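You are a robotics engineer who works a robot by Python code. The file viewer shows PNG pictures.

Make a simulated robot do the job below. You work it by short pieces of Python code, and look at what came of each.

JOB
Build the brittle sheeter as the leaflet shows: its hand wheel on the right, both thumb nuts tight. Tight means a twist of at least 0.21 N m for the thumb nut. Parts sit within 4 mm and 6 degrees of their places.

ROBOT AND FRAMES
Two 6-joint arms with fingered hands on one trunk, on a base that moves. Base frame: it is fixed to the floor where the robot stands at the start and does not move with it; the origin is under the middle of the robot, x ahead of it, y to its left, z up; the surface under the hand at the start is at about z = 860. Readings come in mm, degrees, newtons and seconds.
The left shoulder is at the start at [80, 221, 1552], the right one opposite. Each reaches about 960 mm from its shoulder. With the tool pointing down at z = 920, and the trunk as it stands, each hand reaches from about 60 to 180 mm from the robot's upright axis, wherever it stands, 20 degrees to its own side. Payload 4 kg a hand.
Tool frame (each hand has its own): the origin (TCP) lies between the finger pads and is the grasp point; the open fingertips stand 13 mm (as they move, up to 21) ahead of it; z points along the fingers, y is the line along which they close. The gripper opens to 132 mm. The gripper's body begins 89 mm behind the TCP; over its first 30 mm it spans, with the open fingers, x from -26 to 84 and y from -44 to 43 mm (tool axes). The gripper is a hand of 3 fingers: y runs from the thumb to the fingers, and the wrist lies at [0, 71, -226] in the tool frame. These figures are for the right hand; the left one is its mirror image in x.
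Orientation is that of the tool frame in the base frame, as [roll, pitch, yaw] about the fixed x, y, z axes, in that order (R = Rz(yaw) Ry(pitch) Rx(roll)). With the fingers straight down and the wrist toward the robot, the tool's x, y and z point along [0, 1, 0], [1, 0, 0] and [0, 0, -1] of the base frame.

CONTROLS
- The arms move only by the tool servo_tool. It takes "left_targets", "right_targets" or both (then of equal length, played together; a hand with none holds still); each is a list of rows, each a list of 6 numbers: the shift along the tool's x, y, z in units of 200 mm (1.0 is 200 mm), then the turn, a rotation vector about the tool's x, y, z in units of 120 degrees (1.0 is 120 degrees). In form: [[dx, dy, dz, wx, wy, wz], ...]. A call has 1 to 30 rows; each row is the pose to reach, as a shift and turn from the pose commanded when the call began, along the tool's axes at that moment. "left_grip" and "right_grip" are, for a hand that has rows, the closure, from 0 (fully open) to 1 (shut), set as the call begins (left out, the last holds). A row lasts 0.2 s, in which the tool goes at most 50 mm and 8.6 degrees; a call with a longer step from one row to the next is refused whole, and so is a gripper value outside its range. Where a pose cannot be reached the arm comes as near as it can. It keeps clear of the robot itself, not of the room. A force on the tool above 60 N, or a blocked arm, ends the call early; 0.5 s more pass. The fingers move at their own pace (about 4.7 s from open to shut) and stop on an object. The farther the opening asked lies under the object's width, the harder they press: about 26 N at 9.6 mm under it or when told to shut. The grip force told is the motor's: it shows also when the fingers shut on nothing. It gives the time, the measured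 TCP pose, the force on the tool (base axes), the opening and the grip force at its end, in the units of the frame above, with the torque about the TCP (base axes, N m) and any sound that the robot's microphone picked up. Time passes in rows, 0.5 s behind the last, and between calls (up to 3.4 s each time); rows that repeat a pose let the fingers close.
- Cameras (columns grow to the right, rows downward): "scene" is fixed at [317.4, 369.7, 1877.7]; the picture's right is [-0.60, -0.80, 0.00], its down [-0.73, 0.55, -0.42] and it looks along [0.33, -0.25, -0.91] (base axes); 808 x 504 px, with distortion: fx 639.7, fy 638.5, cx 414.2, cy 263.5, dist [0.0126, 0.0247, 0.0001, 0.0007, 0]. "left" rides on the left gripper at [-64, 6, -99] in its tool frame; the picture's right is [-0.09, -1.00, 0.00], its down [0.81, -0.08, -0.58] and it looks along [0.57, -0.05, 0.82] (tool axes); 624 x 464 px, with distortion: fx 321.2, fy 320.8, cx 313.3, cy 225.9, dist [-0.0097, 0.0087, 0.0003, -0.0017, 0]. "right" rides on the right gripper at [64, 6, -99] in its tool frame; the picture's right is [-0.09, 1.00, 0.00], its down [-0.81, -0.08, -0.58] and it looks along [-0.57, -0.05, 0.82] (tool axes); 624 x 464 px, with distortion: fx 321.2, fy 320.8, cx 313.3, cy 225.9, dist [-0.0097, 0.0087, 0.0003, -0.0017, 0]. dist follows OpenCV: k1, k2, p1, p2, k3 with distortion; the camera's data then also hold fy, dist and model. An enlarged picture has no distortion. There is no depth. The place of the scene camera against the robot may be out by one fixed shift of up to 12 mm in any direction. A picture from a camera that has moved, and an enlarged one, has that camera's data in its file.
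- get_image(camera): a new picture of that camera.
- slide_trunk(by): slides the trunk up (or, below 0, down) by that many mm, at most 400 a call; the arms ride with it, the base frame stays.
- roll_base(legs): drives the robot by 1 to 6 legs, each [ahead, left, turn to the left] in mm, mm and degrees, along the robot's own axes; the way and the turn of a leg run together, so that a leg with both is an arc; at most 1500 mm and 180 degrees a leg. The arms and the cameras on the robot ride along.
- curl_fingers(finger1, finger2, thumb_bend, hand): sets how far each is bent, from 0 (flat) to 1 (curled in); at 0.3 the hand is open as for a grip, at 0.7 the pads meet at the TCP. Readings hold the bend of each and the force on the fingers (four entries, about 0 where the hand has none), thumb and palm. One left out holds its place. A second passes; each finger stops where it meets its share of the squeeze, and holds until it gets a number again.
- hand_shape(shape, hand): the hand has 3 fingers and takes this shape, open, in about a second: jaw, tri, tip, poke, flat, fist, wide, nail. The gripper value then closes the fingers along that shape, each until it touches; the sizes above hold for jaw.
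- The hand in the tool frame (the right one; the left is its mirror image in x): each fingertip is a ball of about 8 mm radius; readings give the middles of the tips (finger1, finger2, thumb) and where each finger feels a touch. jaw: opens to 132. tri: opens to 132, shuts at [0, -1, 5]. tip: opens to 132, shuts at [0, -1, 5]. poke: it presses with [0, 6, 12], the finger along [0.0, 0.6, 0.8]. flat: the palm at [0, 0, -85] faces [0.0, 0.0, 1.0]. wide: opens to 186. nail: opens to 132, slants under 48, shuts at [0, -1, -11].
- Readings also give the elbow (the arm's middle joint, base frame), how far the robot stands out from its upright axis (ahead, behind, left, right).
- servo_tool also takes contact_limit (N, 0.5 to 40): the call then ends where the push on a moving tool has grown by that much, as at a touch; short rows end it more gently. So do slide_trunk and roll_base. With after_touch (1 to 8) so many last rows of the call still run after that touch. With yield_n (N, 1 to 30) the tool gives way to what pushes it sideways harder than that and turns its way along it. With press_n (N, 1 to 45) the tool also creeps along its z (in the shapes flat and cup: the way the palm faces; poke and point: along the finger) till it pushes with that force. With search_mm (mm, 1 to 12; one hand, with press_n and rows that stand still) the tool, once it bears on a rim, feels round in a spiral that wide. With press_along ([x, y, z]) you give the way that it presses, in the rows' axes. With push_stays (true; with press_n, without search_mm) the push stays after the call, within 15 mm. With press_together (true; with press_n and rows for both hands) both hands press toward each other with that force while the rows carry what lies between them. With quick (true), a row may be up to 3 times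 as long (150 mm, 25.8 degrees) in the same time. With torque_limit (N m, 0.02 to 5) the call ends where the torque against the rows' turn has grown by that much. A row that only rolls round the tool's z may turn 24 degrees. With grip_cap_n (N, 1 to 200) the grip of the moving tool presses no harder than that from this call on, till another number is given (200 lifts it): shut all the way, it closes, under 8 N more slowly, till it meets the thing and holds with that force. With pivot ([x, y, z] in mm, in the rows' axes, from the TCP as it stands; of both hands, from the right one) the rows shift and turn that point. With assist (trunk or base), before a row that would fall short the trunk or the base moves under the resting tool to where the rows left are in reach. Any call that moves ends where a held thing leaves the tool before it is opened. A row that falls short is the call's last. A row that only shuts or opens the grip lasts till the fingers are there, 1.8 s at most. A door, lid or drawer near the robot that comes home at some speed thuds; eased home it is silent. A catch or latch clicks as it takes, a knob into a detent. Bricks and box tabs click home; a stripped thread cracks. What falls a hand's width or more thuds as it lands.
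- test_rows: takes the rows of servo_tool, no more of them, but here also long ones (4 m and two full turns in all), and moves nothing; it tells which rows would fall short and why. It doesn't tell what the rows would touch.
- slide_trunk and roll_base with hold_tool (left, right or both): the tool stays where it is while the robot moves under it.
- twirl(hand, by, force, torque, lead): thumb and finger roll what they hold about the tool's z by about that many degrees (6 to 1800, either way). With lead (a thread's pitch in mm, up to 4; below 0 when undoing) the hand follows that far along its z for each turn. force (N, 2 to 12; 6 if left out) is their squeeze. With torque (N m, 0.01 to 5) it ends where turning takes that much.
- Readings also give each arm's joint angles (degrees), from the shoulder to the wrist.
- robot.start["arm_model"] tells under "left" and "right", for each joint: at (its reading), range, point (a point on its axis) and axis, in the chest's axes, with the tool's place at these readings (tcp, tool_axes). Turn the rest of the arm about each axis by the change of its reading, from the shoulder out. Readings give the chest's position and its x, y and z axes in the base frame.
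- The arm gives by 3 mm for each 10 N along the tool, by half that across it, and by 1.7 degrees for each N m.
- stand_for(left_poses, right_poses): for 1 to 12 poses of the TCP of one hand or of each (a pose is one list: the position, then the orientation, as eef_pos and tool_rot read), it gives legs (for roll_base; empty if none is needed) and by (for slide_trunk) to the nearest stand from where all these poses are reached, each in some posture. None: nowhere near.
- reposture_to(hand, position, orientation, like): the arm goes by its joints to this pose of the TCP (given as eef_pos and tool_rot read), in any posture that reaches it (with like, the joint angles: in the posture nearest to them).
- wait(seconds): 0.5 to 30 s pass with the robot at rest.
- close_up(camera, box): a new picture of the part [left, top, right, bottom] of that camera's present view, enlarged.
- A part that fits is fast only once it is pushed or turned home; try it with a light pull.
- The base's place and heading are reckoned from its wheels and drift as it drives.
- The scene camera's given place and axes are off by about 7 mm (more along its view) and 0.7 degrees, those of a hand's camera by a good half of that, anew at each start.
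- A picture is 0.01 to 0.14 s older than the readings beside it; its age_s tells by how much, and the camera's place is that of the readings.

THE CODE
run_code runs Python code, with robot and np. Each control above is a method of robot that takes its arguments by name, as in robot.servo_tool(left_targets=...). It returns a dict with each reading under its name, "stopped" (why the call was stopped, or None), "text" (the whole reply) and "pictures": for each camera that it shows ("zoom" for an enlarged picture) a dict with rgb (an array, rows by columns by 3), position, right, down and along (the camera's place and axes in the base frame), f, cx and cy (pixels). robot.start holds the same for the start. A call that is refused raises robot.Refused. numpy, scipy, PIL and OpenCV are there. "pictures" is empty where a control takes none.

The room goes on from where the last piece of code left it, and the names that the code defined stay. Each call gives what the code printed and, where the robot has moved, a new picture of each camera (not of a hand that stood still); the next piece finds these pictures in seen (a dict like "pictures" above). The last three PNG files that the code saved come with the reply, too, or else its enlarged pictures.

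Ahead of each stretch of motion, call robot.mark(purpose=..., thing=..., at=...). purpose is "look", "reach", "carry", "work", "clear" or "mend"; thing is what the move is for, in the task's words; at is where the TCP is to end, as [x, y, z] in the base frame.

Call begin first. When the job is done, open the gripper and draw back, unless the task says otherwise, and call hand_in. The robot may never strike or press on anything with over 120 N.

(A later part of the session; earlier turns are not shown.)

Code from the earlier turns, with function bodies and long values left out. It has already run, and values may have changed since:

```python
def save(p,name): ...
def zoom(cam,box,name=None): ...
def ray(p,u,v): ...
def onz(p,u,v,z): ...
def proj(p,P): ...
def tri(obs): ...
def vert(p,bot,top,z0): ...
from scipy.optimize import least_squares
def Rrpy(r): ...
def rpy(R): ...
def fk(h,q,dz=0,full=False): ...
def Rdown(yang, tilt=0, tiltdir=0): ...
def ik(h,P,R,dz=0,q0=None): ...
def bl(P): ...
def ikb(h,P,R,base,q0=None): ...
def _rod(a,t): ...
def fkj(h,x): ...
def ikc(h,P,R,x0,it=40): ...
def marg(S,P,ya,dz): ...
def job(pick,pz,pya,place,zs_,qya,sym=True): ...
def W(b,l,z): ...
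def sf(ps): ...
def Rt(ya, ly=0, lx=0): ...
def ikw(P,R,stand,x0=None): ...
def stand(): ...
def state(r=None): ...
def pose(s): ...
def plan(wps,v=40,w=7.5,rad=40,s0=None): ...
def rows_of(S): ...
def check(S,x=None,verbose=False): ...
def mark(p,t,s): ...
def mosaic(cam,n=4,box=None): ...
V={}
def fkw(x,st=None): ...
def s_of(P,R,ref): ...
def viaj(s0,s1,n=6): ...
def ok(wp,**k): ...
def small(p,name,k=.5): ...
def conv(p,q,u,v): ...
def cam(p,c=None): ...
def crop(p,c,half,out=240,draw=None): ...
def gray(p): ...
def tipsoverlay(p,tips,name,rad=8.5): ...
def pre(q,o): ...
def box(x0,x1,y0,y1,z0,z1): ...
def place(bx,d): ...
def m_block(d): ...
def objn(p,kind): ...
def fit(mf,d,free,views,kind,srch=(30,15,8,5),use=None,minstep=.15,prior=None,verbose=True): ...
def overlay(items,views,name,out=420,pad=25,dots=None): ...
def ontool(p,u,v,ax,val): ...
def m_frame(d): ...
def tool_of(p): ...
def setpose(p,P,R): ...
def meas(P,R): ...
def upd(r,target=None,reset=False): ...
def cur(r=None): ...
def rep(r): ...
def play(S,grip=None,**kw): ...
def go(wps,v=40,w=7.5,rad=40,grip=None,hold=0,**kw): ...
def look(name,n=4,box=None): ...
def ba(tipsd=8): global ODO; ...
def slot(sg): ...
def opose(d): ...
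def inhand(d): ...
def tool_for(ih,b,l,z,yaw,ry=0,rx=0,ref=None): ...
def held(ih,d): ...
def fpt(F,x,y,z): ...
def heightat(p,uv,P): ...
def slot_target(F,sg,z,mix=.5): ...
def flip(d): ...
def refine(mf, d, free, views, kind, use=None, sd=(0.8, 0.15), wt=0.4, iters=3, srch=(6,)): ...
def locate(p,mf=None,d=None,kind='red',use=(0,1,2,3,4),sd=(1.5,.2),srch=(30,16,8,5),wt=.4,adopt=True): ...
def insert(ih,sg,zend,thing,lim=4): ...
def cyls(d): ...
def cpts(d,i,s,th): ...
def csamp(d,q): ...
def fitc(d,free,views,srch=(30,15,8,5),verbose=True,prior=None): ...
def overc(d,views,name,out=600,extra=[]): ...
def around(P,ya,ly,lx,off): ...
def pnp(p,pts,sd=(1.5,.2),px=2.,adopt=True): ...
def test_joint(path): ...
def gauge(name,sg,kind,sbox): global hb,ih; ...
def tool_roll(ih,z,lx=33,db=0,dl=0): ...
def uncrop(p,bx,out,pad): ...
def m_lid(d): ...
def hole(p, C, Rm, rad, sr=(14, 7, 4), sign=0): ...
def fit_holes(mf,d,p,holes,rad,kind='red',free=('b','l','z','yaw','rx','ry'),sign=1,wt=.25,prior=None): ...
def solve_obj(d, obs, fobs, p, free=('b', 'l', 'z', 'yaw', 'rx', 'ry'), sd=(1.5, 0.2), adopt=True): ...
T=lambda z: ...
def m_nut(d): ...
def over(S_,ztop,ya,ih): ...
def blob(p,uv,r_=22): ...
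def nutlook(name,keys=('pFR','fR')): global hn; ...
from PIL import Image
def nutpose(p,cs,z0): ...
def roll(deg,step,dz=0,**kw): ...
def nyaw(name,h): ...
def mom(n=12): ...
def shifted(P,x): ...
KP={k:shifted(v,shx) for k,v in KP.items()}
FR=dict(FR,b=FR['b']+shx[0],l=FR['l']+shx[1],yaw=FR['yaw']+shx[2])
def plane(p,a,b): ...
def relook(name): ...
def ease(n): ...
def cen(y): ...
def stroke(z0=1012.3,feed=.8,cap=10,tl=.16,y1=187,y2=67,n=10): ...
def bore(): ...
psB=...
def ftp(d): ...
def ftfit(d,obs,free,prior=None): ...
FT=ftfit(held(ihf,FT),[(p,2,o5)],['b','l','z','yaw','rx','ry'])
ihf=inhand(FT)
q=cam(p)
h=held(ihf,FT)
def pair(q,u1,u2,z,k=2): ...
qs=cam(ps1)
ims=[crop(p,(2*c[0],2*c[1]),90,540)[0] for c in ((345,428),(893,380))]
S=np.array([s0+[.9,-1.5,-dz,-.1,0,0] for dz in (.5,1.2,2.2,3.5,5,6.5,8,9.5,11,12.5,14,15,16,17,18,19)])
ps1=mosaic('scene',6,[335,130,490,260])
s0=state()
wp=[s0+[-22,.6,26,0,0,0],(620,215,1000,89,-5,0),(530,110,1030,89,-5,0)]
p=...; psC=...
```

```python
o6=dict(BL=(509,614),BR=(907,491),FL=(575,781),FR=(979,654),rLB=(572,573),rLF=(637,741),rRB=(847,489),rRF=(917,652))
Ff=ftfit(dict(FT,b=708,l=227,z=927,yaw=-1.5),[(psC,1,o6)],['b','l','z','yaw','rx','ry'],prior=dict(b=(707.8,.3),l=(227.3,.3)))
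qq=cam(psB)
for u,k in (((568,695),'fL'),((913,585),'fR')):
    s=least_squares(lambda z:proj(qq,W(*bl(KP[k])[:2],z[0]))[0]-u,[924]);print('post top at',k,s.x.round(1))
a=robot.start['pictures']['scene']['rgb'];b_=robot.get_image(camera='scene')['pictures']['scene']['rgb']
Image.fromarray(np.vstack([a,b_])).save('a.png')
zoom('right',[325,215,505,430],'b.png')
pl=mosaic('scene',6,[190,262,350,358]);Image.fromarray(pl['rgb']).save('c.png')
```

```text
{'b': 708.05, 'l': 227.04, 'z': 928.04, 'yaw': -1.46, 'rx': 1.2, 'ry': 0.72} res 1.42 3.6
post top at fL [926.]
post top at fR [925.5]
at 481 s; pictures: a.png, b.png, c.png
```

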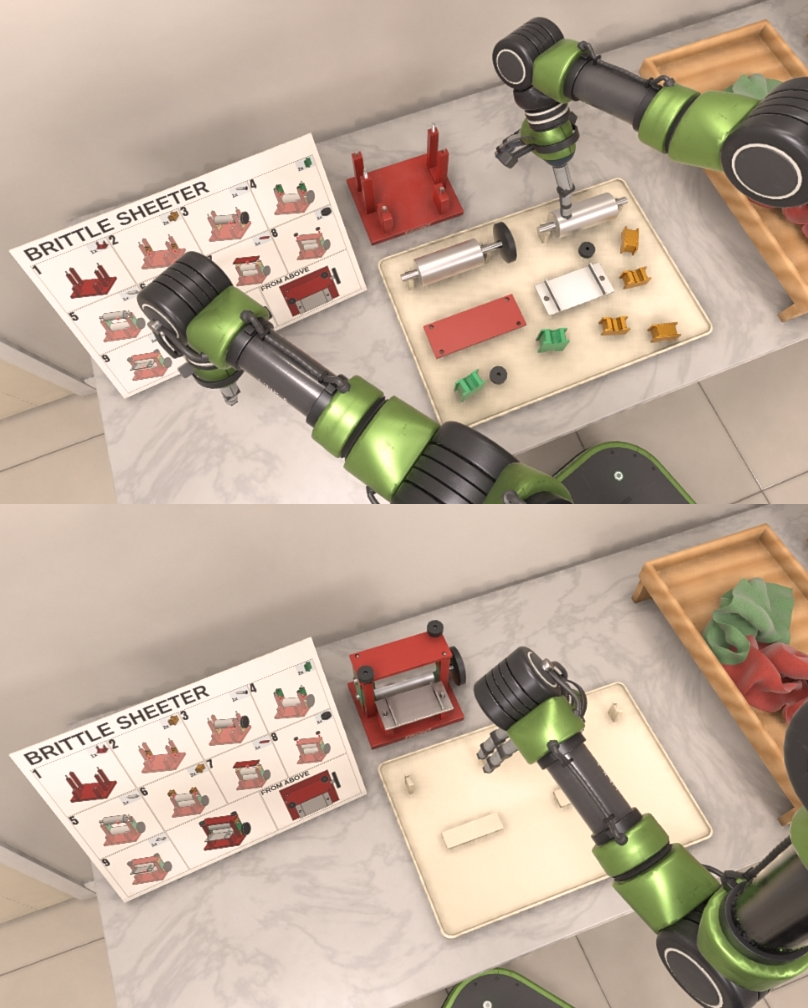

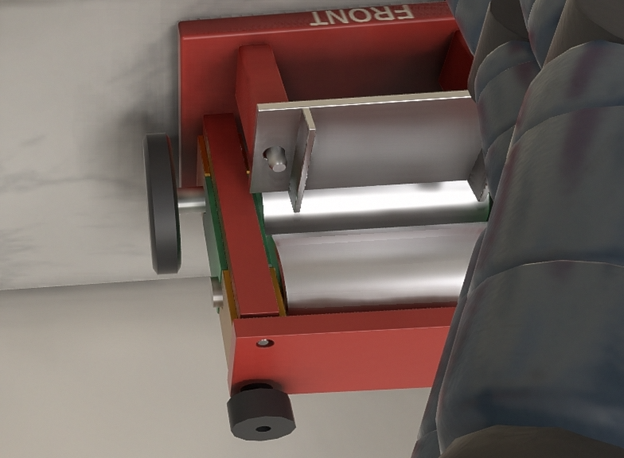

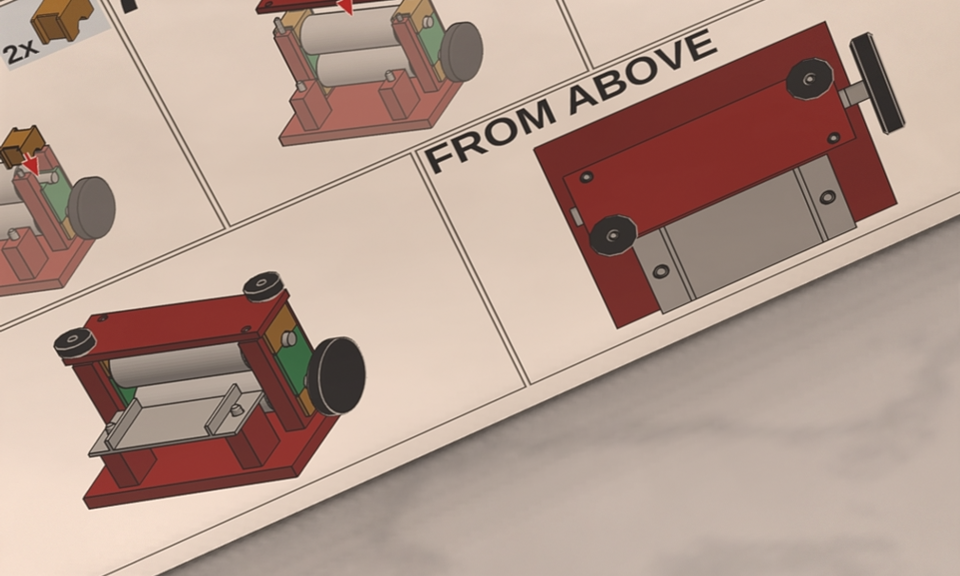

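Request:
hand_in()

```text
Handed in.
```

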